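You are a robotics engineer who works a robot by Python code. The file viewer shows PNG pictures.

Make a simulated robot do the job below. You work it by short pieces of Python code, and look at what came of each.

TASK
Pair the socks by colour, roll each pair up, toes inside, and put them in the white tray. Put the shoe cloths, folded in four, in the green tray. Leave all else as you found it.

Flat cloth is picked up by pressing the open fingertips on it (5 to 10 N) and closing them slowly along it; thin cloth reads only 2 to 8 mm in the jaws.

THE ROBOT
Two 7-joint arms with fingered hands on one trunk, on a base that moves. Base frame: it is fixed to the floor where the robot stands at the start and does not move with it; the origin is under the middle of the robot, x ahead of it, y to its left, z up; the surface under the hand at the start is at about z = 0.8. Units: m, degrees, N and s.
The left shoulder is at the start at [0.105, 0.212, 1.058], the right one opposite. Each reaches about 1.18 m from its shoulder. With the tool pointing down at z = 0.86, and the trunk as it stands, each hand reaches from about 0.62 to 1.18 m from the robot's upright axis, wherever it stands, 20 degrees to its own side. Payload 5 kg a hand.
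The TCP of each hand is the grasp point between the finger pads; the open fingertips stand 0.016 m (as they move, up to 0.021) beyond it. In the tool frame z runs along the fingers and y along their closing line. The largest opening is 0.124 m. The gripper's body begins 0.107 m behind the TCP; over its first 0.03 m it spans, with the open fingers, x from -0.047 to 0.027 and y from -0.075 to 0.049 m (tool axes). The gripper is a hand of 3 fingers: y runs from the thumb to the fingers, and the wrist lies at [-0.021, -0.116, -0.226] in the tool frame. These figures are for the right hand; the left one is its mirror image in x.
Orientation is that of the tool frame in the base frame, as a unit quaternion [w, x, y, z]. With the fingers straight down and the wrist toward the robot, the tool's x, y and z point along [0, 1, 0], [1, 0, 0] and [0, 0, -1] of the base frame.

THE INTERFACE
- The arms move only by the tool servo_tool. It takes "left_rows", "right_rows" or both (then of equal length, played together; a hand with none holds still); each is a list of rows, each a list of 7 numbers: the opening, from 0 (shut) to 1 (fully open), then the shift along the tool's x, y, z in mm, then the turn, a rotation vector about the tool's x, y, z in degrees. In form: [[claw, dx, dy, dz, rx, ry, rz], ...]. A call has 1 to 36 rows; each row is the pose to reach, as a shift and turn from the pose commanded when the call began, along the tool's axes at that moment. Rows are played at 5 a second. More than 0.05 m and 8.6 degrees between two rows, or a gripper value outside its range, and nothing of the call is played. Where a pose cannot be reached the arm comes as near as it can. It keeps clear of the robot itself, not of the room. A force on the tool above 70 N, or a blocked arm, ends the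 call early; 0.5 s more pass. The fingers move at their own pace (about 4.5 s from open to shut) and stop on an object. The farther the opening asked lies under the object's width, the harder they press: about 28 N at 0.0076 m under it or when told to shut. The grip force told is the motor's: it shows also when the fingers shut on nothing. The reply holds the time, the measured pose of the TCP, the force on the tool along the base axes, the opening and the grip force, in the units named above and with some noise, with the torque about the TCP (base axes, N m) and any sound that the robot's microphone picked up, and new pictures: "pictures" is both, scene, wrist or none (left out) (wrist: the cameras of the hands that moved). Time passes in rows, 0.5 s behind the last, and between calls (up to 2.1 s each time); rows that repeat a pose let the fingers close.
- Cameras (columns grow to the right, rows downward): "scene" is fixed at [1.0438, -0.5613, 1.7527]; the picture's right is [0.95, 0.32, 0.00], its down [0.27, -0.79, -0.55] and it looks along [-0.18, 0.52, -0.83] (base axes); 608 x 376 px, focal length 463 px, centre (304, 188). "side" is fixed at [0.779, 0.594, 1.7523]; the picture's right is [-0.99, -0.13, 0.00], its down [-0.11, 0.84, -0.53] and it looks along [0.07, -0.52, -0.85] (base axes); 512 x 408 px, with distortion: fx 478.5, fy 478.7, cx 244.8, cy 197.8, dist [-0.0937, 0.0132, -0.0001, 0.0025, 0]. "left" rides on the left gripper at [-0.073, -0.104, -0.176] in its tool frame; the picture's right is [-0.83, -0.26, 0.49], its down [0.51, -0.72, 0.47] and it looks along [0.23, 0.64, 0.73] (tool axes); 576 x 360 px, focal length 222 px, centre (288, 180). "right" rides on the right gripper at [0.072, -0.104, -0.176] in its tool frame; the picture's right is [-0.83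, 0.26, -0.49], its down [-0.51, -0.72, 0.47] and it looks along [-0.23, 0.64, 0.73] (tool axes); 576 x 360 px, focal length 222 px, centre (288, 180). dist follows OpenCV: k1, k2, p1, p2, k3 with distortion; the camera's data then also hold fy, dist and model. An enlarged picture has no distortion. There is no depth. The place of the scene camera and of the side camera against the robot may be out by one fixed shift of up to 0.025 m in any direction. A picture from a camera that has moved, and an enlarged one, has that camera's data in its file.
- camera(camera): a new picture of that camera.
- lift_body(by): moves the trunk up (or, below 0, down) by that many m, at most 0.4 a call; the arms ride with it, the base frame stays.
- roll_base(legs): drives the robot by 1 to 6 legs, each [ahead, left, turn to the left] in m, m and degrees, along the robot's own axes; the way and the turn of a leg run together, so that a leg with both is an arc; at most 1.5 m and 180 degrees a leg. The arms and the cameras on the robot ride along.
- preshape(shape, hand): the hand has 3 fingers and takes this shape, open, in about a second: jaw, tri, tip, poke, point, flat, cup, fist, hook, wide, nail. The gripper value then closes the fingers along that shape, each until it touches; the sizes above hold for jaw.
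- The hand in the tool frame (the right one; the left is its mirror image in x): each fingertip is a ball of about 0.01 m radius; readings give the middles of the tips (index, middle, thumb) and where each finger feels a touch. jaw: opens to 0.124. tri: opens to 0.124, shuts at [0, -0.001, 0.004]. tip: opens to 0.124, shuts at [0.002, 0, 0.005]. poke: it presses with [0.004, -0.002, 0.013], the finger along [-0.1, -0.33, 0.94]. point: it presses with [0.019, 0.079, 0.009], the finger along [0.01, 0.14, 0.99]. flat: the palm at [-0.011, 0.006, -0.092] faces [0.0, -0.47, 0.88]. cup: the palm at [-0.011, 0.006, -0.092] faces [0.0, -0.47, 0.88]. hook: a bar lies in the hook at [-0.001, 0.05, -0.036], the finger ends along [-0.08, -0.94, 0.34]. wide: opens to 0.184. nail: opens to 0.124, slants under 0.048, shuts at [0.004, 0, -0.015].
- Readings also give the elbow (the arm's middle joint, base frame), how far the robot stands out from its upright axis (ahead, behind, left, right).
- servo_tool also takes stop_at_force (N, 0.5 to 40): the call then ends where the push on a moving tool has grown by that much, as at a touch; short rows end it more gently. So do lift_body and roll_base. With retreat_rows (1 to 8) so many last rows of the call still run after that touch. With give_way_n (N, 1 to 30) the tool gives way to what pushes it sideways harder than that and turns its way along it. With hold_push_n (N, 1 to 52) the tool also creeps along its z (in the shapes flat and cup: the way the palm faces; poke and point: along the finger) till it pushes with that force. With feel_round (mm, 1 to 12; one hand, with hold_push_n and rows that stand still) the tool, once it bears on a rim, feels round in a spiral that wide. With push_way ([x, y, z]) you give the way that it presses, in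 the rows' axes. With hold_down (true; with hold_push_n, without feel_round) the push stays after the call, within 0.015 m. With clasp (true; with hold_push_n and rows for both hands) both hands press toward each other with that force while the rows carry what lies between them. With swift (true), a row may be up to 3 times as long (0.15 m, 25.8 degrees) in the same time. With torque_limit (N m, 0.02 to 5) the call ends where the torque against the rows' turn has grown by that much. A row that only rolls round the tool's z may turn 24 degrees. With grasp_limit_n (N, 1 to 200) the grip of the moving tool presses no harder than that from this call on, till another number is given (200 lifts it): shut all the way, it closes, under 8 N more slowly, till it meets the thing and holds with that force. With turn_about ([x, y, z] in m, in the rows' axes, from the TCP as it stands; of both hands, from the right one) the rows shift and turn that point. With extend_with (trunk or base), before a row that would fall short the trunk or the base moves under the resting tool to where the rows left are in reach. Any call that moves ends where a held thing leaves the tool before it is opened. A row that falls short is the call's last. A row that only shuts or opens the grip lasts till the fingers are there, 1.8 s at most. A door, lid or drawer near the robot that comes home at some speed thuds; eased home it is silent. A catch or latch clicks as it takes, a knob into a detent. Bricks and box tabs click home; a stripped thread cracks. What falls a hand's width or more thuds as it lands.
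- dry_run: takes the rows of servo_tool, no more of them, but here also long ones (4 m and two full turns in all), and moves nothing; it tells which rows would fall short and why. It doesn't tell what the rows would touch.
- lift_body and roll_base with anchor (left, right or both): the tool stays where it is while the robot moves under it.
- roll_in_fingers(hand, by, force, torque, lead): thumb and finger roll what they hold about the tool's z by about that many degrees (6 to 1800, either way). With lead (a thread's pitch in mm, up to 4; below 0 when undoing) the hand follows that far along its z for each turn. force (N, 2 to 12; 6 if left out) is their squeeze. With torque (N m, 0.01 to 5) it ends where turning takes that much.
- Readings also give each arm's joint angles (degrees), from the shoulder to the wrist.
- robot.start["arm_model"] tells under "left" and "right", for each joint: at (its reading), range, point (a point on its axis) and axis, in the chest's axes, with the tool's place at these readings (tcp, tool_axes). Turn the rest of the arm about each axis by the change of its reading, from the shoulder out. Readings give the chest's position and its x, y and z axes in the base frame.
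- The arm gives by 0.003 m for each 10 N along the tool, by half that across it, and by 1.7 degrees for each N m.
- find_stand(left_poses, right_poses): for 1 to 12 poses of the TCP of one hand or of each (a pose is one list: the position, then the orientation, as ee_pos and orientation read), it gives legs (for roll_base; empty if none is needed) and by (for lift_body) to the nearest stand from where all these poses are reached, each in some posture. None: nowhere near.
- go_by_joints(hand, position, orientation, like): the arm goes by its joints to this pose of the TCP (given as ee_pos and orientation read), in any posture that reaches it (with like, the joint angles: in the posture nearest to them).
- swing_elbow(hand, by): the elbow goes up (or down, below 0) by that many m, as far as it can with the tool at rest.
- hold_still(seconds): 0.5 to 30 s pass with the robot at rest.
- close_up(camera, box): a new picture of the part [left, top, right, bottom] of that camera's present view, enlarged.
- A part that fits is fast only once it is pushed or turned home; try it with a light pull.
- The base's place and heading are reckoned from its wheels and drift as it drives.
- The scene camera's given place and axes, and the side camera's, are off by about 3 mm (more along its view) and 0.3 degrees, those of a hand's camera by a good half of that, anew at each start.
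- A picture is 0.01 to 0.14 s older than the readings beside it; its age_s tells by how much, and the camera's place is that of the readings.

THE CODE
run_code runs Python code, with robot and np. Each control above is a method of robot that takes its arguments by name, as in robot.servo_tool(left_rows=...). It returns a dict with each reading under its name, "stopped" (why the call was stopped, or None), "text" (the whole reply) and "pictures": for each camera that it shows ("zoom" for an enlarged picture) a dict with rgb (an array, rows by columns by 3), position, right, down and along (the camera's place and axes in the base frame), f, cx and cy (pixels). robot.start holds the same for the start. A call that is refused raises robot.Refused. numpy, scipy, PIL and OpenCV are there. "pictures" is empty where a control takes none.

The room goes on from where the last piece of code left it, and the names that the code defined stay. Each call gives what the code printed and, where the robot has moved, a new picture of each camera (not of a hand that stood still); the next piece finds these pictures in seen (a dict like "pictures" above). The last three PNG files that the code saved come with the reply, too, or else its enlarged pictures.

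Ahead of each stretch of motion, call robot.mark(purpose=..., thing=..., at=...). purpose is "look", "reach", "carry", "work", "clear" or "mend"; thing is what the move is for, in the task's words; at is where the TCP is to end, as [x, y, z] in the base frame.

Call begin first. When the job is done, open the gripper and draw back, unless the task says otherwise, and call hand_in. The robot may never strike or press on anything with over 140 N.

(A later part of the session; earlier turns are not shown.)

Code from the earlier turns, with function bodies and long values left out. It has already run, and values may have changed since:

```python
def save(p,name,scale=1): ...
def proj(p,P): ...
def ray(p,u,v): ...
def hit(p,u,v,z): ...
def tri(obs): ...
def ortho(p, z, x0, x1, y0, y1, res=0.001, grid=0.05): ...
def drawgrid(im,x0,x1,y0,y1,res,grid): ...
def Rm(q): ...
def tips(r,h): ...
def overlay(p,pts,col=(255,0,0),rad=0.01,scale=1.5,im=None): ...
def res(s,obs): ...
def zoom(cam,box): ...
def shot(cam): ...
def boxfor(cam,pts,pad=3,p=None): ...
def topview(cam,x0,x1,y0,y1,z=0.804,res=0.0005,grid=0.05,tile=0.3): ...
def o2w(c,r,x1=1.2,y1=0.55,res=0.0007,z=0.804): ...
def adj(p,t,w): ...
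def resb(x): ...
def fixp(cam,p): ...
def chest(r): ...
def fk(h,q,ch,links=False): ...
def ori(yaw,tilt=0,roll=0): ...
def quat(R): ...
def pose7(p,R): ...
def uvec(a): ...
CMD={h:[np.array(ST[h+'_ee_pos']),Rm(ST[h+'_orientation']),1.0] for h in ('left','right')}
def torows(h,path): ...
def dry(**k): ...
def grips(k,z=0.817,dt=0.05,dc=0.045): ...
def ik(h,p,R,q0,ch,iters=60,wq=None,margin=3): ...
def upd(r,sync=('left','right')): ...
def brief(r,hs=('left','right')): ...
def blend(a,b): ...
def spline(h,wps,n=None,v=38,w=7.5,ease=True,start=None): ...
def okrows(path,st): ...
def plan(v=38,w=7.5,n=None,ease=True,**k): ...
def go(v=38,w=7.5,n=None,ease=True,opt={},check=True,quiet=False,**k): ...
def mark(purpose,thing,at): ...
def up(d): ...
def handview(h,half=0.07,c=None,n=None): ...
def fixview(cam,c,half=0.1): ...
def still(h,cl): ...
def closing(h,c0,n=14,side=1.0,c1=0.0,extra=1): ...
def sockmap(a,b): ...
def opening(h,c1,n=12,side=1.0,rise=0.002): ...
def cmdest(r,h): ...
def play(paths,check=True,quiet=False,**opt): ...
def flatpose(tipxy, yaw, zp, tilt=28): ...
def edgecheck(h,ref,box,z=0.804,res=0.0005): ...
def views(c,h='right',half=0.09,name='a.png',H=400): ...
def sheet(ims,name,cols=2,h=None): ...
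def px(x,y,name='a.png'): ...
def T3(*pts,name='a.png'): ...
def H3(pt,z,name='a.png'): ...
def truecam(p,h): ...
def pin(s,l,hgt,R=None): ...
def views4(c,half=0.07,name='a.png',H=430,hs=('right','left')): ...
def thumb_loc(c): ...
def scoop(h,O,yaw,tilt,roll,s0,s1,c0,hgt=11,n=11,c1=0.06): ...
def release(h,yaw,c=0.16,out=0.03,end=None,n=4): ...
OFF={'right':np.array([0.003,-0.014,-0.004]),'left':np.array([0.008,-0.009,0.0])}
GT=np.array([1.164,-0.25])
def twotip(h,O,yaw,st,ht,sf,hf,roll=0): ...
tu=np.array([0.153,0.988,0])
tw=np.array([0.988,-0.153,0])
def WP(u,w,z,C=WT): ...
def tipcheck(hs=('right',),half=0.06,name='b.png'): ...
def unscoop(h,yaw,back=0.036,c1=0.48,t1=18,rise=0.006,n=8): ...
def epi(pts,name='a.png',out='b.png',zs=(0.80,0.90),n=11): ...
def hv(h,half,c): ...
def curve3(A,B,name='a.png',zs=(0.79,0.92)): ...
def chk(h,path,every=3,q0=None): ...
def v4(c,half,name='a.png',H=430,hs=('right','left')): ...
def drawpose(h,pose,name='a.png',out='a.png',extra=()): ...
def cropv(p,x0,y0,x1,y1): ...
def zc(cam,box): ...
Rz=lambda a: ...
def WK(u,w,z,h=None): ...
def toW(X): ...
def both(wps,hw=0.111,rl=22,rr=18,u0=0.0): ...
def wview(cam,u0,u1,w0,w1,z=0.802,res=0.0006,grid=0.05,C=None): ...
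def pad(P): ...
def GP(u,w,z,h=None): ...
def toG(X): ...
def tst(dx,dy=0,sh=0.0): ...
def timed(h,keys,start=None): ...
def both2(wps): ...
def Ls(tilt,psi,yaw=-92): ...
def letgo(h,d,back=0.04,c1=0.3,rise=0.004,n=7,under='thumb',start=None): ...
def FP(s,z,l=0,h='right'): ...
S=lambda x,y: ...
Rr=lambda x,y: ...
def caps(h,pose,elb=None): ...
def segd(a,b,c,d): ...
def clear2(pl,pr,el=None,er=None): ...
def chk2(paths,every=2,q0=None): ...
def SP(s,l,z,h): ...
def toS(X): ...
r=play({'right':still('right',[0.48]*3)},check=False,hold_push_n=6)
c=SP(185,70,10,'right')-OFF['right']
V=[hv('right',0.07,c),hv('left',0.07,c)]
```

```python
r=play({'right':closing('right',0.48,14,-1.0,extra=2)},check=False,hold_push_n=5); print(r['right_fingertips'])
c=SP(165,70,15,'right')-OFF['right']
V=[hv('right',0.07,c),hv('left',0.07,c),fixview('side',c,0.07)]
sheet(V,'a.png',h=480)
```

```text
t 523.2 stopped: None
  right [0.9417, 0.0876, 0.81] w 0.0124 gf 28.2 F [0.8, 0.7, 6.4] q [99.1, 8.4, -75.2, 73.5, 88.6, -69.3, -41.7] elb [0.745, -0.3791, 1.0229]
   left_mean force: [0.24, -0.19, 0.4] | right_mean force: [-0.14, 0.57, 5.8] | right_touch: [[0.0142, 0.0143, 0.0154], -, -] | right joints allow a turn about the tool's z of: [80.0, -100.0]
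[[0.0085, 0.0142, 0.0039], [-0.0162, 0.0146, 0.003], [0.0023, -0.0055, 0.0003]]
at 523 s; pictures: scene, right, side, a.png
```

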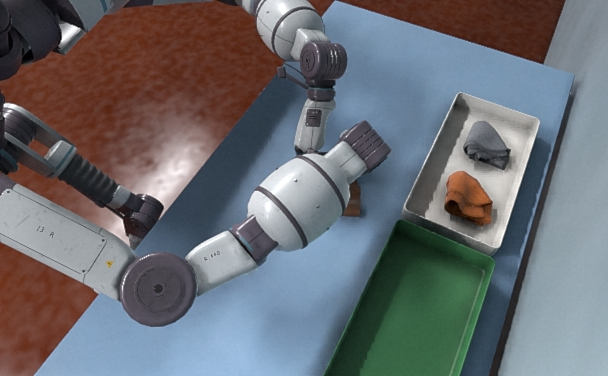

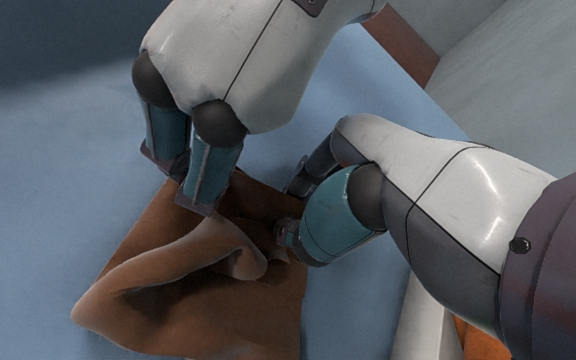

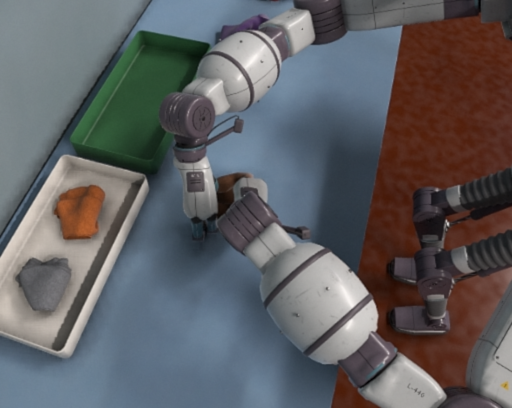

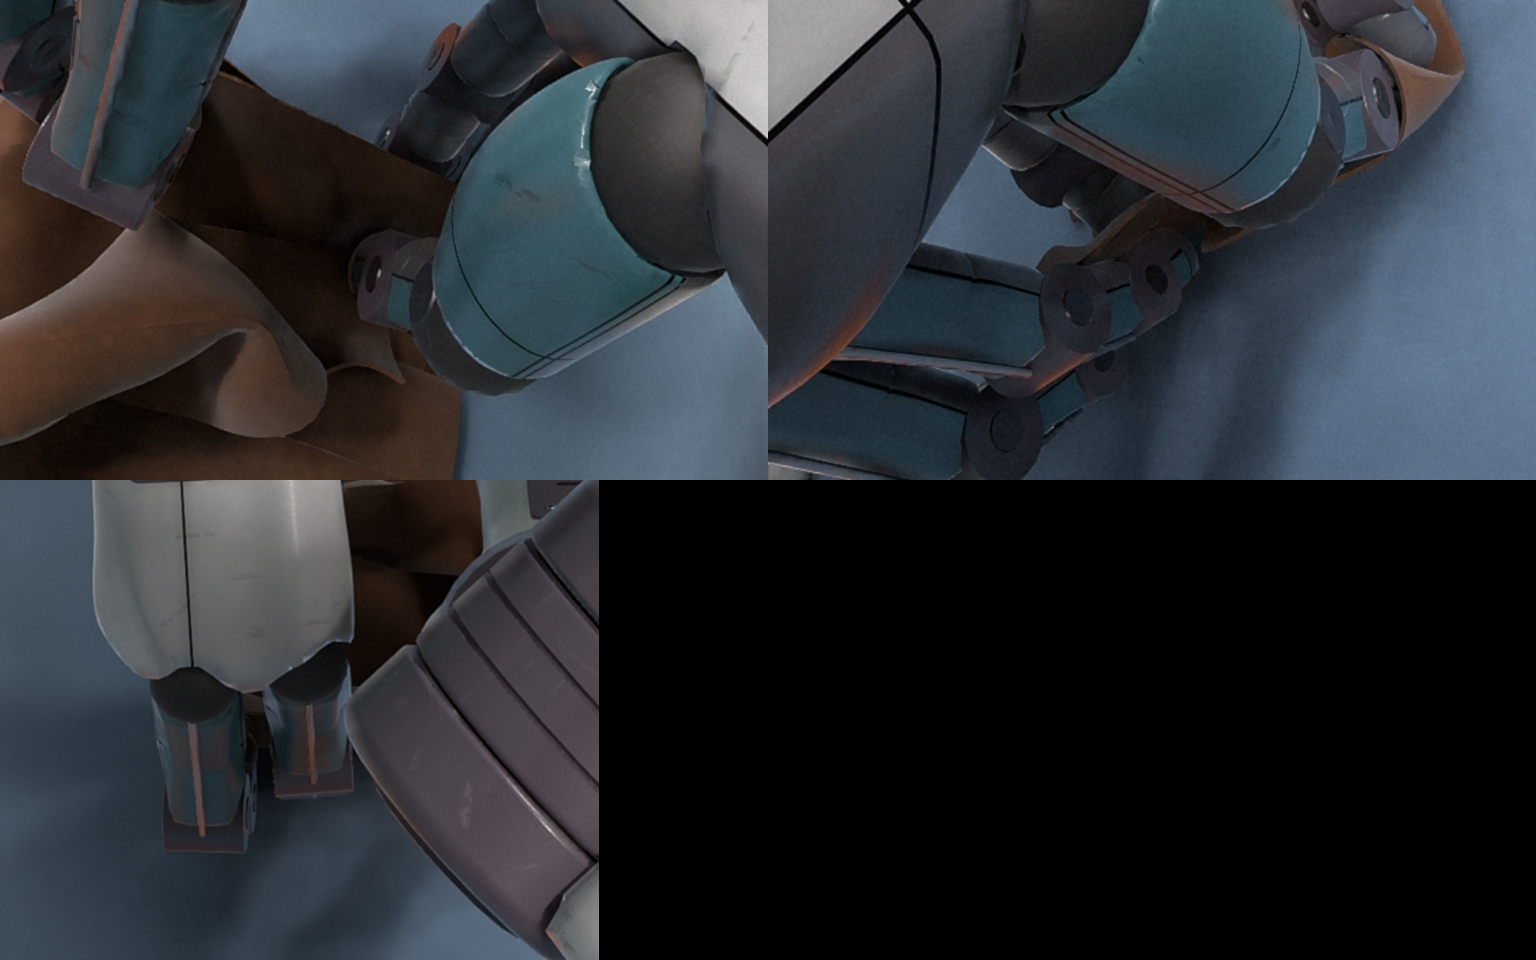

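```python
mark('carry','brown shoe cloth',SP(165,77,110,'right'))
r=go(v=16,left=[(SP(168,-12,110,'left'),ori(-80,3,4),0)],right=[(SP(163,77,108,'right'),ori(100,-3,2),0)])
c=SP(150,50,60,'right')-OFF['right']
V=[hv('right',0.1,c),hv('left',0.1,c),fixview('side',c,0.1),fixview('scene',c,0.1)]
sheet(V,'a.png',h=480); print(r['left_fingertips'],r['right_fingertips'])
```

```text
t 525.3 stopped: None
  left [0.8505, 0.0892, 0.9093] w 0.0006 gf 27.4 F [0.3, -0.3, 0.1] q [77.8, 61.4, -44.6, 114.8, 96.0, -68.8, -39.0] elb [0.4971, 0.4889, 1.038]
  right [0.9411, 0.0897, 0.9018] w 0.0077 gf 28.2 F [0.0, -0.7, -0.6] q [104.3, 8.6, -72.0, 75.6, 92.4, -74.2, -37.8] elb [0.758, -0.38, 1.065]
   left joints allow a turn about the tool's z of: [90.0, -170.0] | right joints allow a turn about the tool's z of: [80.0, -120.0]
[[-0.012, 0.0099, 0.0054], [0.015, 0.0069, 0.0031], [-0.0003, -0.0017, 0.0001]] [[0.0097, 0.0142, 0.0052], [-0.0159, 0.0146, 0.0041], [0.002, -0.0059, 0.0019]]
at 526 s; pictures: scene, right, left, side, a.png
```

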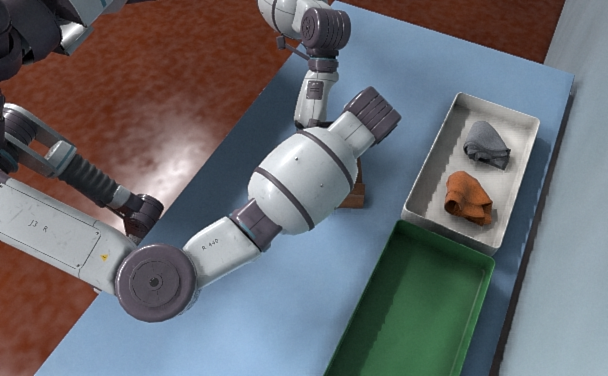

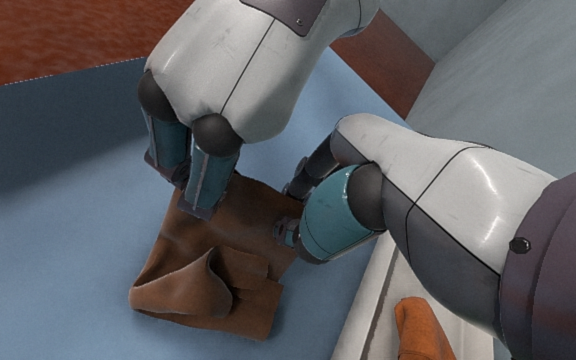

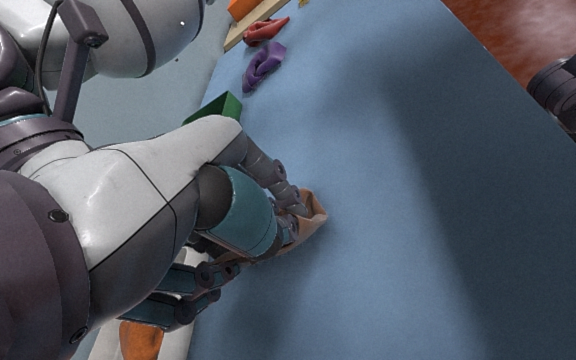

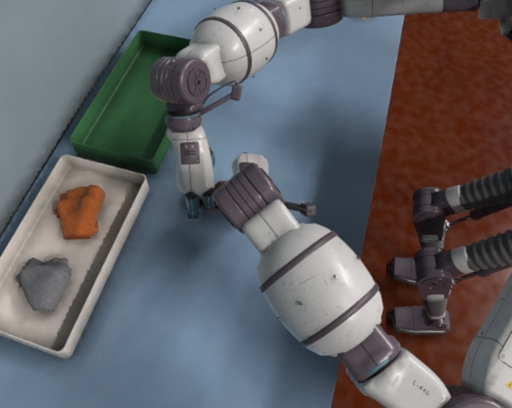

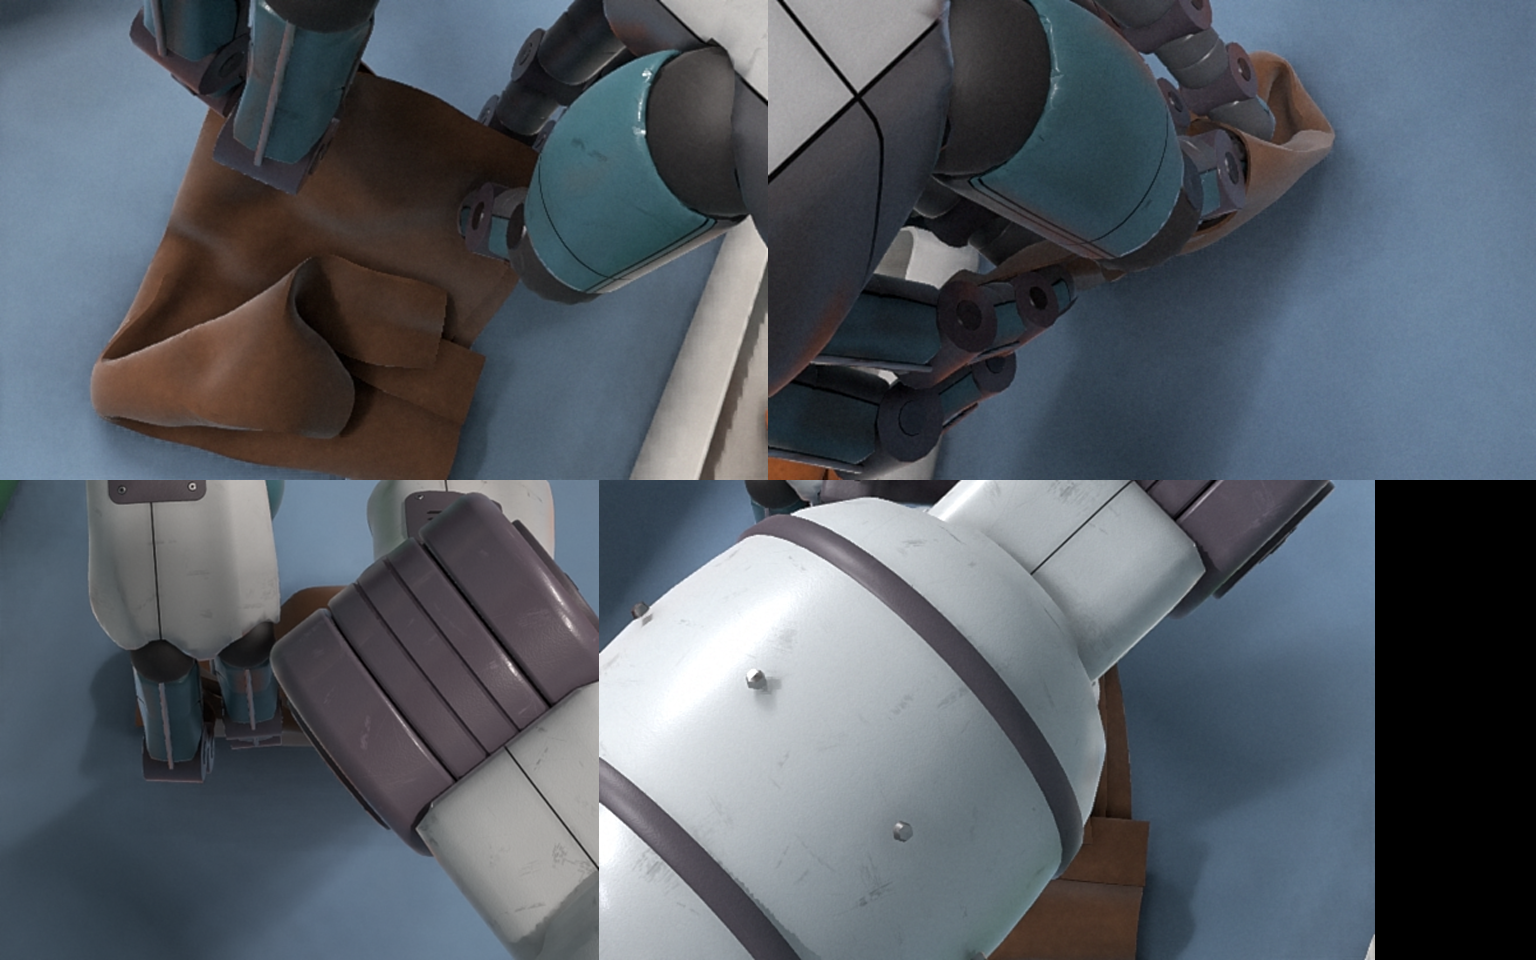

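```python
def pair(C,psi,t=0,rho=0,hw=0.0445,dz=-0.010,ds=0.0,far='right',dr=4):
    f=uvec(psi); n=np.array([f[1],-f[0],0]); C=np.array(C,float)
    return dict(right=(C+n*hw+OFF['right']+up(dz/2)+f*ds/2,ori(psi,t,-rho+dr/2),0),left=(C-n*hw+OFF['left']-up(dz/2)-f*ds/2,ori(psi-180,-t,rho+dr/2),0))
def pp(lst): return {h:[x[h] for x in lst] for h in ('left','right')}
def GC(u,w,z): return np.array([GT[0],GT[1],z])+tu*u+tw*w
print(toW((CMD['left'][0]-OFF['left']+CMD['right'][0]-OFF['right'])/2))
up1=[pair([0.905,0.06,1.02],98,0,2,dz=-0.008),pair([0.95,0.02,1.135],93,0,6)]
P1=plan(v=30,**pp(up1)); q=chk2(P1,every=4); print(dry(**P1))
lay=[pair(GC(0.17,0,1.135),81,0,15),pair(GC(0.165,0,1.06),81,0,15),pair(GC(0.11,0,1.0),81,0,15),pair(GC(0.02,0,0.93),81,0,15),pair(GC(0.06,0,0.87),81,10,14),pair(GC(0.115,0,0.835),81,15,12)]
allp=plan(v=60,w=12,n=36,**pp(up1+lay)); q=chk2(allp,every=3); print(dry(**allp))
```

```text
[166.9 -23.  105.5]
0 (np.float64(0.021), 6, 6) {'left': (0, 0, 114), 'right': (0, 0, 76)}
4 (np.float64(0.018), 6, 6) {'left': (0, 0, 114), 'right': (0, 0, 79)}
8 (np.float64(0.018), 6, 6) {'left': (0, 0, 107), 'right': (0, 0, 77)}
10 (np.float64(0.018), 6, 6) {'left': (0, 0, 104), 'right': (0, 0, 76)}
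{'left': array([104.,  46., -44., 105., 101., -90., -33.]), 'right': array([117.,  14., -64.,  76.,  97., -81., -32.])}
every row is in reach
left fingertips at the last pose, as now bent (base frame): [[0.891, 0.02, 1.136], [0.917, 0.025, 1.142], [0.901, 0.033, 1.143]]
right fingertips at the last pose, as now bent (base frame): [[0.984, 0.038, 1.121], [1.008, 0.039, 1.124], [0.991, 0.019, 1.126]]
0 (np.float64(0.021), 6, 6) {'left': (0, 0, 114), 'right': (0, 0, 76)}
3 (np.float64(0.019), 6, 6) {'left': (0, 0, 114), 'right': (0, 0, 78)}
6 (np.float64(0.019), 6, 6) {'left': (0, 0, 112), 'right': (0, 0, 79)}
9 (np.float64(0.02), 6, 6) {'left': (0, 0, 105), 'right': (0, 0, 76)}
12 (np.float64(0.022), 6, 6) {'left': (0, 0, 95), 'right': (0, 0, 67)}
15 (np.float64(0.02), 6, 6) {'left': (0, 0, 76), 'right': (0, 0, 46)}
18 (np.float64(0.016), 6, 6) {'left': (0, 0, 59), 'right': (0, 0, 23)}
21 (np.float64(0.016), 6, 6) {'left': (0, 0, 61), 'right': (0, 0, 31)}
24 (np.float64(0.016), 6, 6) {'left': (0, 0, 64), 'right': (0, 0, 41)}
27 (np.float64(0.016), 6, 6) {'left': (0, 0, 65), 'right': (0, 0, 48)}
30 (np.float64(0.016), 6, 6) {'left': (0, 0, 64), 'right': (0, 0, 47)}
33 (np.float64(0.017), 6, 6) {'left': (0, 0, 61), 'right': (0, 0, 38)}
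35 (np.float64(0.017), 6, 6) {'left': (0, 0, 60), 'right': (0, 0, 34)}
{'left': array([101.,  17., -64.,  61.,  78., -77., -68.]), 'right': array([100.,  11., -56.,  34., 102., -61., -79.])}
every row is in reach
left fingertips at the last pose, as now bent (base frame): [[1.122, -0.122, 0.833], [1.148, -0.126, 0.842], [1.133, -0.114, 0.843]]
right fingertips at the last pose, as now bent (base frame): [[1.219, -0.124, 0.824], [1.243, -0.129, 0.829], [1.222, -0.146, 0.824]]
at 526 s; pictures: scene, side
```

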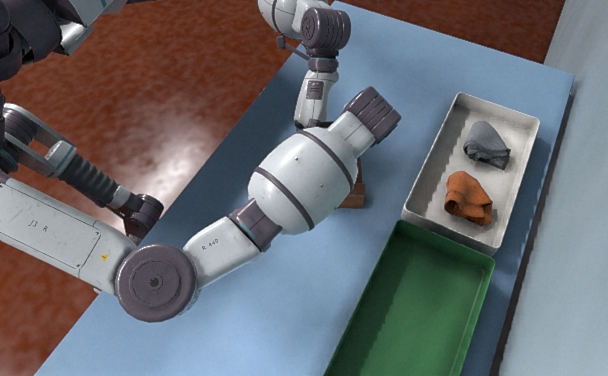

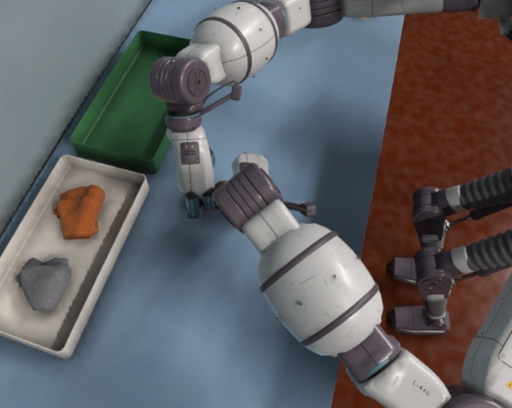

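```python
mark('carry','brown shoe cloth',up1[-1]['right'][0])
r=play(P1,check=False)
c=np.array([0.95,0.02,0.99])
V=[hv('right',0.16,c),hv('left',0.16,c),fixview('side',c,0.14),fixview('scene',c,0.14)]
sheet(V,'a.png',h=480)
```

```text
t 528.3 stopped: None
  left [0.9021, 0.0308, 1.1431] w 0.0003 gf 27.8 F [0.1, -0.3, 0.1] q [103.8, 46.2, -43.5, 104.7, 100.5, -90.5, -32.2] elb [0.6381, 0.409, 1.114]
  right [0.9937, 0.0246, 1.1265] w 0.0056 gf 27.9 F [0.3, -0.4, -0.4] q [117.0, 13.2, -62.8, 75.8, 96.3, -81.3, -32.7] elb [0.7699, -0.4208, 1.176]
   left joints allow a turn about the tool's z of: [90.0, -160.0] | right joints allow a turn about the tool's z of: [90.0, -80.0]
at 529 s; pictures: scene, right, left, side, a.png
```

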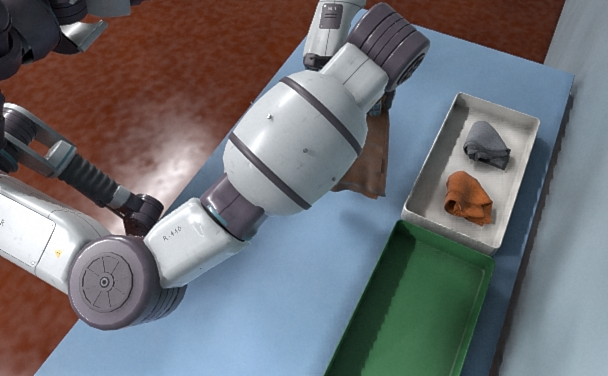

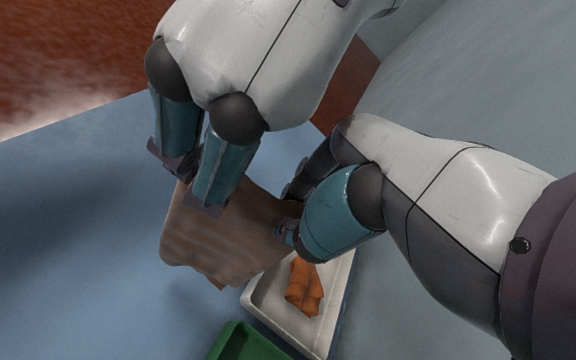

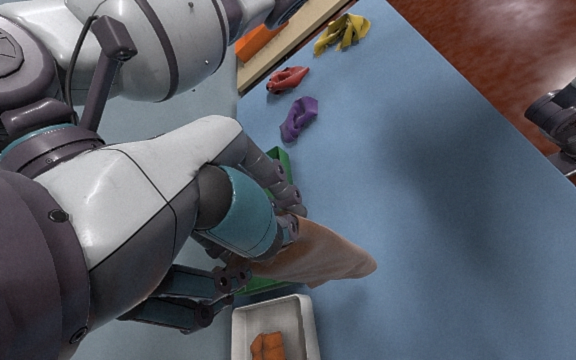

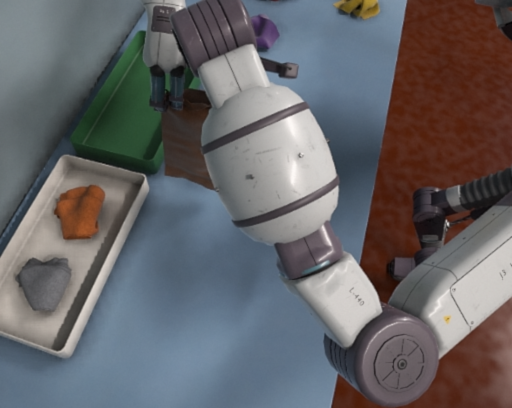

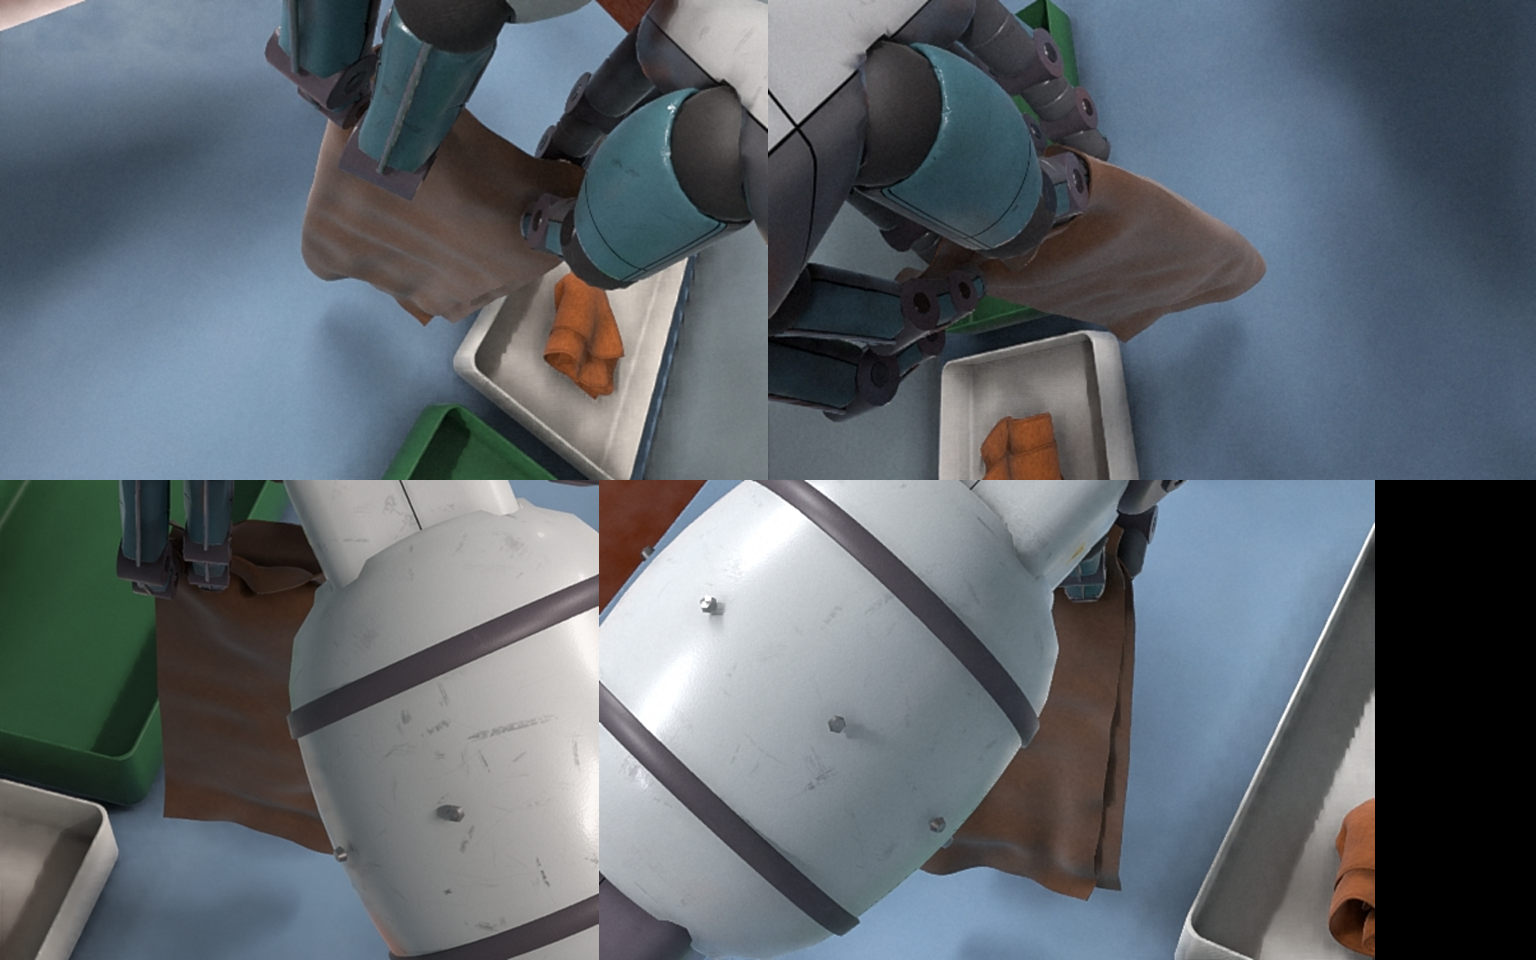

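```python
print('Bt',T3((166,816),(1121,890),(1127,340)))
print('T',T3((1088,899),(425,325)))
print('tube',T3((1265,268),(310,268)))
a=wview('scene',-0.23,0.23,-0.13,0.13,z=0.805,res=0.0005,C=GT); b=wview('side',-0.23,0.23,-0.13,0.13,z=0.805,res=0.0005,C=GT)
save(np.vstack([a,b]),'b.png')
```

```text
Bt (array([1.0517, 0.0212, 0.8631]), array([0.0047, 0.0056, 0.0085]))
T (array([1.0349, 0.0173, 0.8477]), array([0.0064, 0.0064]))
tube (array([0.9206, 0.0161, 0.8432]), array([0.0041, 0.0041]))
at 531 s; pictures: b.png
```

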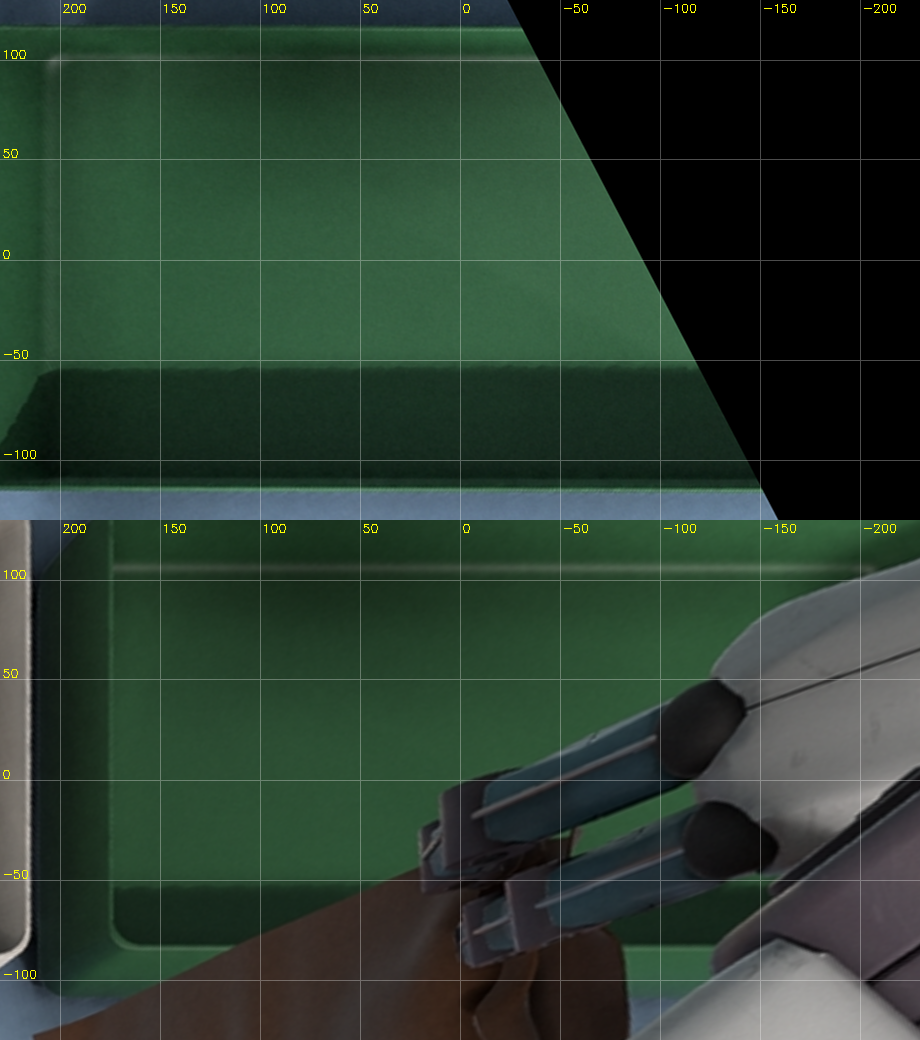

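```python
c=np.array([0.98,0.02,0.87])
V=[hv('right',0.11,c),hv('left',0.11,c),fixview('side',c,0.09),fixview('scene',c,0.09)]
sheet(V,'a.png',h=480)
```

```text
at 531 s; pictures: a.png
```

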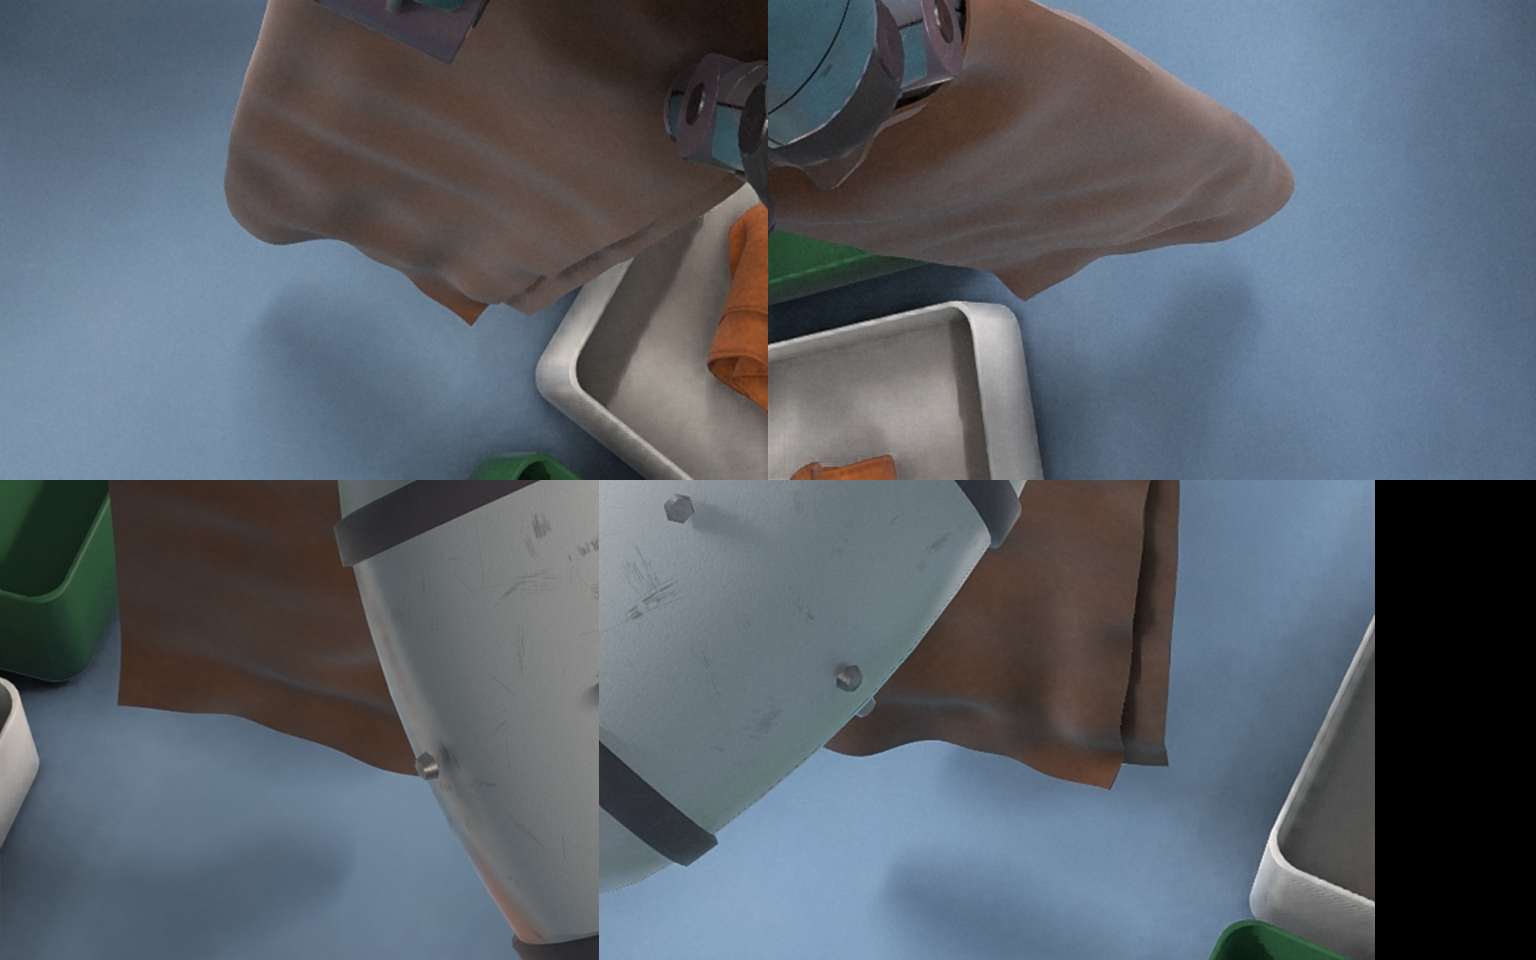

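```python
print('Bt',T3((118,705),(1168,766),(1026,300)), T3((118,705),(1168,766)))
print('T',T3((1111,789),(472,325)))
print('tube',T3((1290,195),(235,215)))
print(CMD['left'][0]-OFF['left'],CMD['right'][0]-OFF['right'])
```

```text
Bt (array([1.0511, 0.0221, 0.8701]), array([0.0005, 0.0013, 0.0013])) (array([1.0506, 0.0221, 0.8693]), array([0.0007, 0.0007]))
T (array([1.0332, 0.0055, 0.8702]), array([0.0014, 0.0014]))
tube (array([0.9225, 0.0123, 0.8188]), array([0.0033, 0.0033]))
[0.9061 0.0178 1.1401] [0.9957 0.0216 1.1295]
at 531 s; pictures: none, as the robot has not moved
```

```python
def pr2(u,z,phi=0,t=0,rho=15,w=0.0,D=0.023,psi=81,hw=0.0435): return pair(GC(u,w,z),psi,t,rho,hw=hw,dz=-D*np.cos(np.radians(phi)),ds=D*np.sin(np.radians(phi)))
F0=0.805; E1=0.18
lay=[pair([1.06,-0.03,1.158],87,0,11,dz=-0.02),pr2(E1,1.15,rho=16),pr2(E1,F0+0.295,rho=16)]
P=plan(v=26,**pp(lay)); q=chk2(P,every=4); print(dry(**P))
mark('carry','brown shoe cloth',lay[-1]['right'][0])
r=play(P,check=False)
c=GC(E1,0,0.83)
V=[hv('right',0.14,c),hv('left',0.14,c),fixview('side',c,0.12),fixview('scene',c,0.12)]
sheet(V,'a.png',h=480)
```

```text
0 (np.float64(0.018), 6, 6) {'left': (0, 0, 103), 'right': (0, 0, 75)}
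4 (np.float64(0.017), 6, 6) {'left': (0, 0, 89), 'right': (0, 0, 63)}
8 (np.float64(0.015), 6, 6) {'left': (0, 0, 64), 'right': (0, 0, 34)}
12 (np.float64(0.014), 6, 6) {'left': (0, 0, 60), 'right': (0, 0, 30)}
13 (np.float64(0.014), 6, 6) {'left': (0, 0, 60), 'right': (0, 0, 30)}
{'left': array([113.,  22., -50.,  61.,  92., -87., -70.]), 'right': array([122.,   3., -63.,  31.,  91., -73., -61.])}
every row is in reach
left fingertips at the last pose, as now bent (base frame): [[1.133, -0.06, 1.106], [1.158, -0.061, 1.116], [1.144, -0.05, 1.114]]
right fingertips at the last pose, as now bent (base frame): [[1.228, -0.061, 1.079], [1.25, -0.065, 1.086], [1.23, -0.081, 1.083]]
t 534.1 stopped: None
  left [1.1444, -0.052, 1.114] w 0.0003 gf 28.3 F [0.6, -0.6, -0.4] q [112.7, 22.5, -50.5, 60.9, 91.9, -87.1, -69.3] elb [0.7479, 0.2379, 1.1499]
  right [1.2319, -0.0751, 1.0855] w 0.0056 gf 28.3 F [-0.2, -0.3, 0.7] q [121.3, 2.9, -61.8, 30.7, 89.8, -73.6, -61.5] elb [0.7759, -0.3361, 1.213]
   left joints allow a turn about the tool's z of: [100.0, -120.0] | right joints allow a turn about the tool's z of: [70.0, 0.0]
at 535 s; pictures: scene, right, left, side, a.png
```

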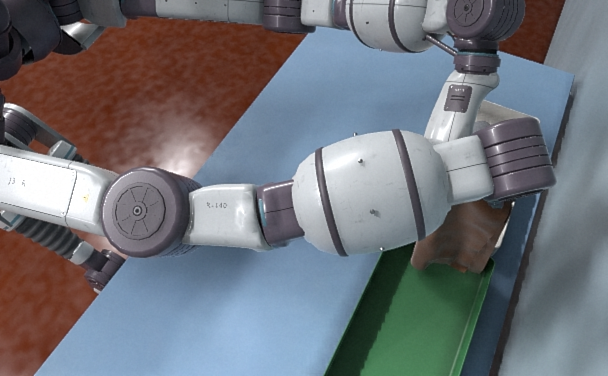

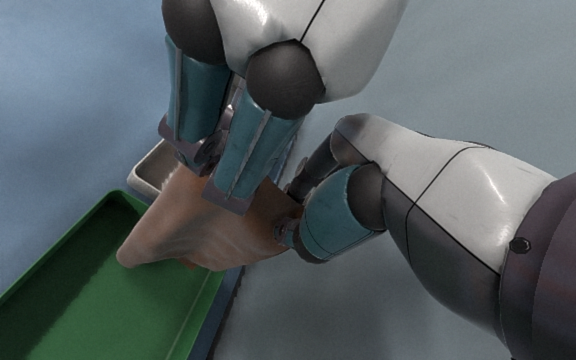

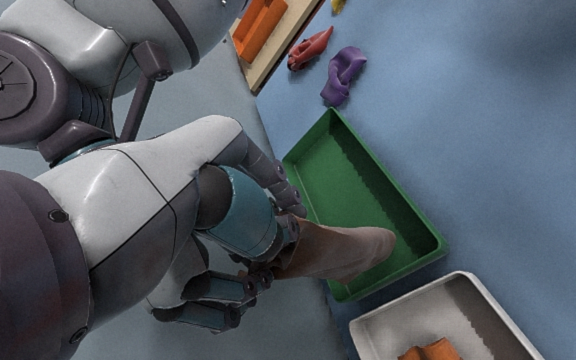

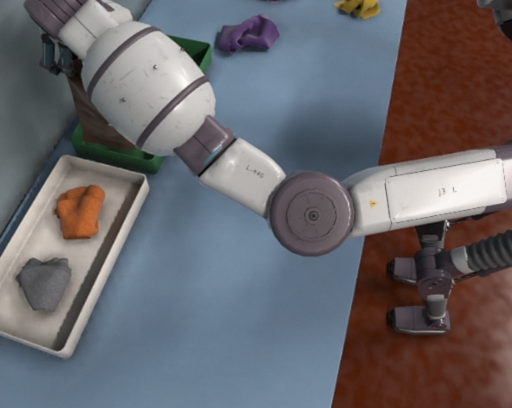

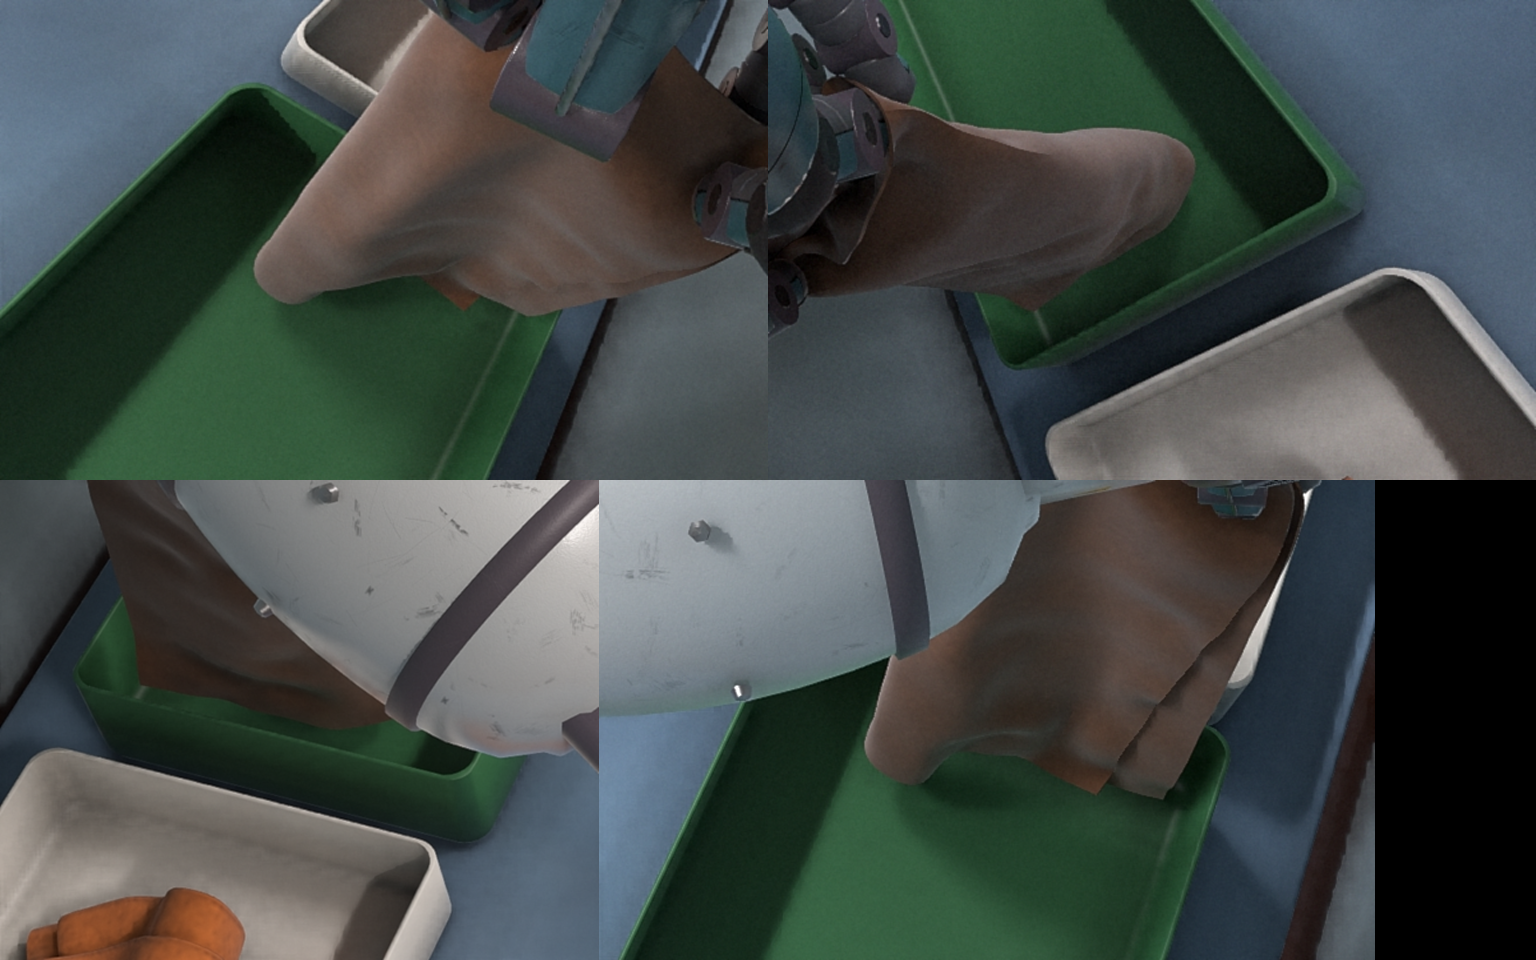

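```python
c=GC(E1,0,0.83)
V=[hv('right',0.14,c),hv('left',0.14,c),fixview('side',c,0.12),fixview('scene',c,0.12)]
sheet(V,'a.png',h=480)
```

```text
at 535 s; pictures: a.png
```

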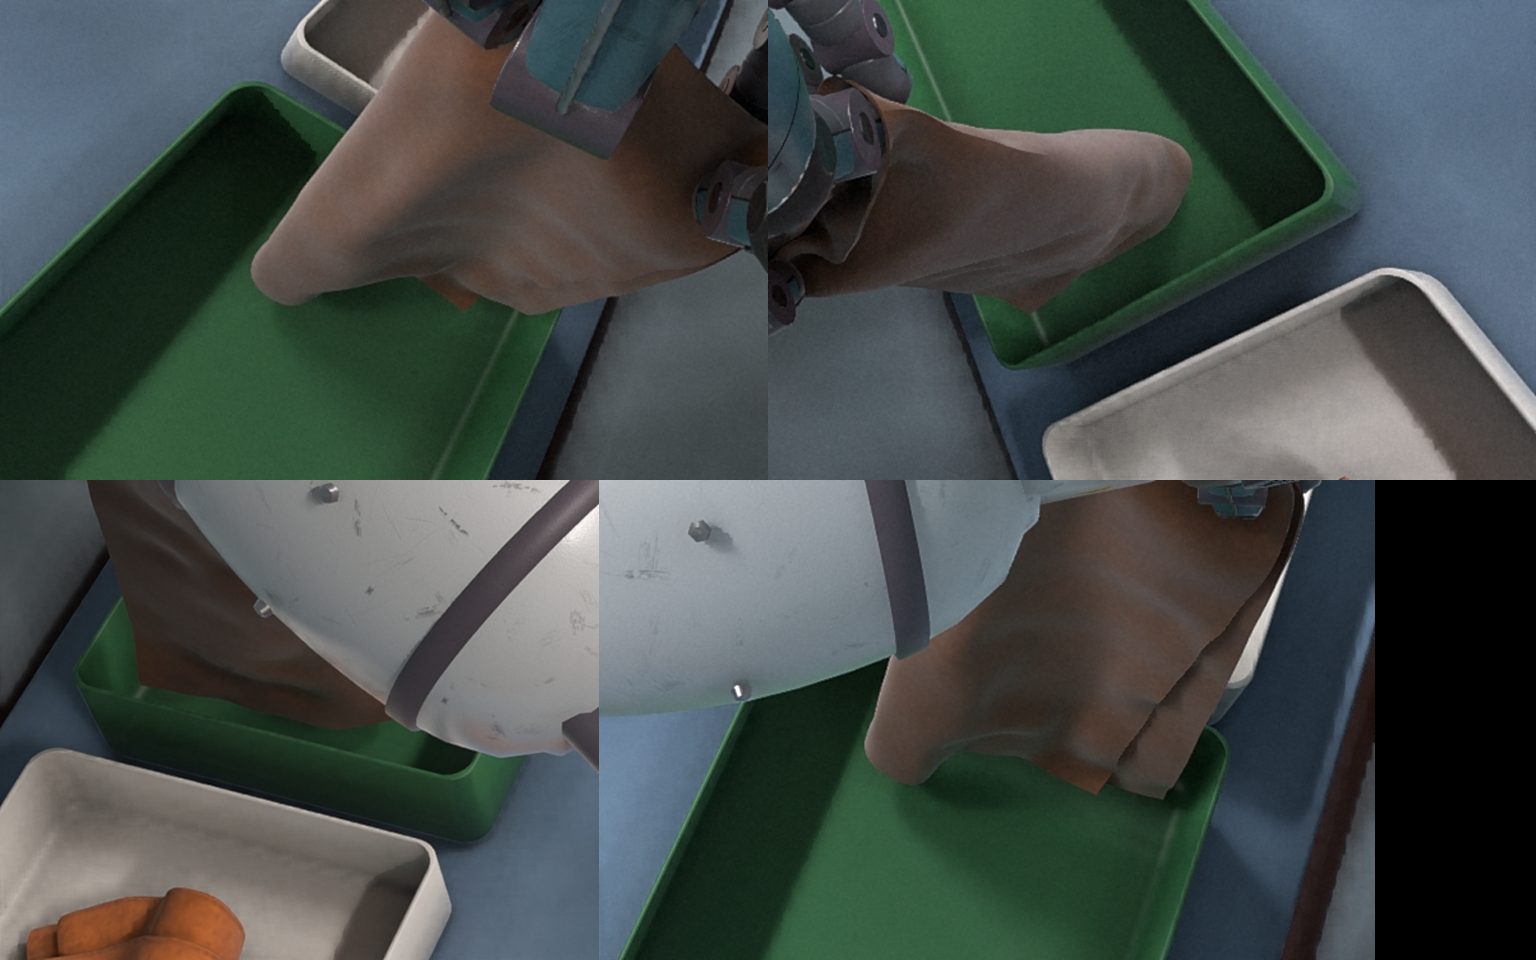

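```python
for nm,pts in (('Bt',[(139,683),(1165,798),(1031,312)]),('T',[(1100,795),(465,310)]),('tube',[(905,783),(288,304)]),('tube2',[(866,745),(252,270),(1185,160)])):
    X,e=T3(*pts); print(nm,toG(X),e)
for pt in [(220,700),(330,728),(385,718)]: print([toG(H3(pt,z)) for z in (0.81,0.82,0.83)])
```

```text
Bt [181.2  92.1  30.9] [0.0006 0.0019 0.0016]
T [166.3  62.1  31.8] [0.0003 0.0003]
tube [131.8 -23.   25.8] [0.0016 0.0016]
tube2 [144.5 -44.5  19. ] [0.0043 0.0043 0.0059]
[array([165.3,  59.6,  10. ]), array([171.8,  53.6,  20. ]), array([178.2,  47.8,  30. ])]
[array([165.6,  -4.4,  10. ]), array([172.1,  -9.7,  20. ]), array([178.5, -14.9,  30. ])]
[array([151.1, -29.6,  10. ]), array([157.7, -34.5,  20. ]), array([164.3, -39.5,  30. ])]
at 535 s; pictures: none, as the robot has not moved
```

```python
lay=[pr2(0.14,F0+0.255,5,rho=14,w=-0.018),pr2(0.07,F0+0.195,18,rho=11,w=-0.014),pr2(-0.01,F0+0.158,25,rho=8,w=-0.006),pr2(-0.185,F0+0.15,25,rho=7,w=-0.004)]
P=plan(v=22,**pp(lay)); q=chk2(P,every=4); print(dry(**P))
mark('work','brown shoe cloth',lay[-1]['right'][0])
r=play(P,check=False)
c=GC(-0.06,0,0.83)
V=[hv('right',0.14,c),hv('left',0.14,c),fixview('side',c,0.12),fixview('scene',c,0.12)]
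sheet(V,'a.png',h=480)
save(np.vstack([np.hstack([wview(cm,-0.21,0.1,-0.12,0.12,z=0.808,res=0.0005,C=GT) for cm in cms]) for cms in (('scene','side'),('left','right'))]),'b.png')
```

```text
0 (np.float64(0.013), 6, 6) {'left': (0, 0, 61), 'right': (0, 0, 32)}
4 (np.float64(0.015), 6, 6) {'left': (0, 0, 66), 'right': (0, 0, 44)}
8 (np.float64(0.016), 6, 6) {'left': (0, 0, 63), 'right': (0, 0, 45)}
12 (np.float64(0.016), 6, 6) {'left': (0, 0, 57), 'right': (0, 0, 43)}
16 (np.float64(0.016), 6, 6) {'left': (0, 0, 52), 'right': (0, 0, 43)}
20 (np.float64(0.016), 6, 6) {'left': (0, 0, 45), 'right': (0, 0, 42)}
21 (np.float64(0.016), 6, 6) {'left': (0, 0, 44), 'right': (0, 0, 42)}
{'left': array([109.,  -8., -60.,  45.,  84., -74., -57.]), 'right': array([108.,  31., -58.,  42.,  98., -84., -75.])}
every row is in reach
left fingertips at the last pose, as now bent (base frame): [[1.071, -0.426, 0.962], [1.098, -0.427, 0.969], [1.084, -0.415, 0.969]]
right fingertips at the last pose, as now bent (base frame): [[1.168, -0.417, 0.936], [1.192, -0.421, 0.939], [1.171, -0.437, 0.939]]
t 539.6 stopped: None
  left [1.084, -0.4167, 0.9689] w 0.0003 gf 28.1 F [0.9, -0.5, 0.0] q [114.0, -5.3, -72.6, 44.7, 97.3, -68.6, -57.3] elb [0.7679, 0.002, 1.1459]
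  right [1.1733, -0.4315, 0.9416] w 0.0056 gf 28.8 F [-0.8, -0.2, 0.1] q [108.8, 31.3, -59.8, 42.6, 99.4, -83.2, -75.4] elb [0.7161, -0.5649, 1.1212]
   left joints allow a turn about the tool's z of: [20.0, -90.0] | right joints allow a turn about the tool's z of: [80.0, -20.0]
at 540 s; pictures: scene, right, left, side, a.png, b.png
```

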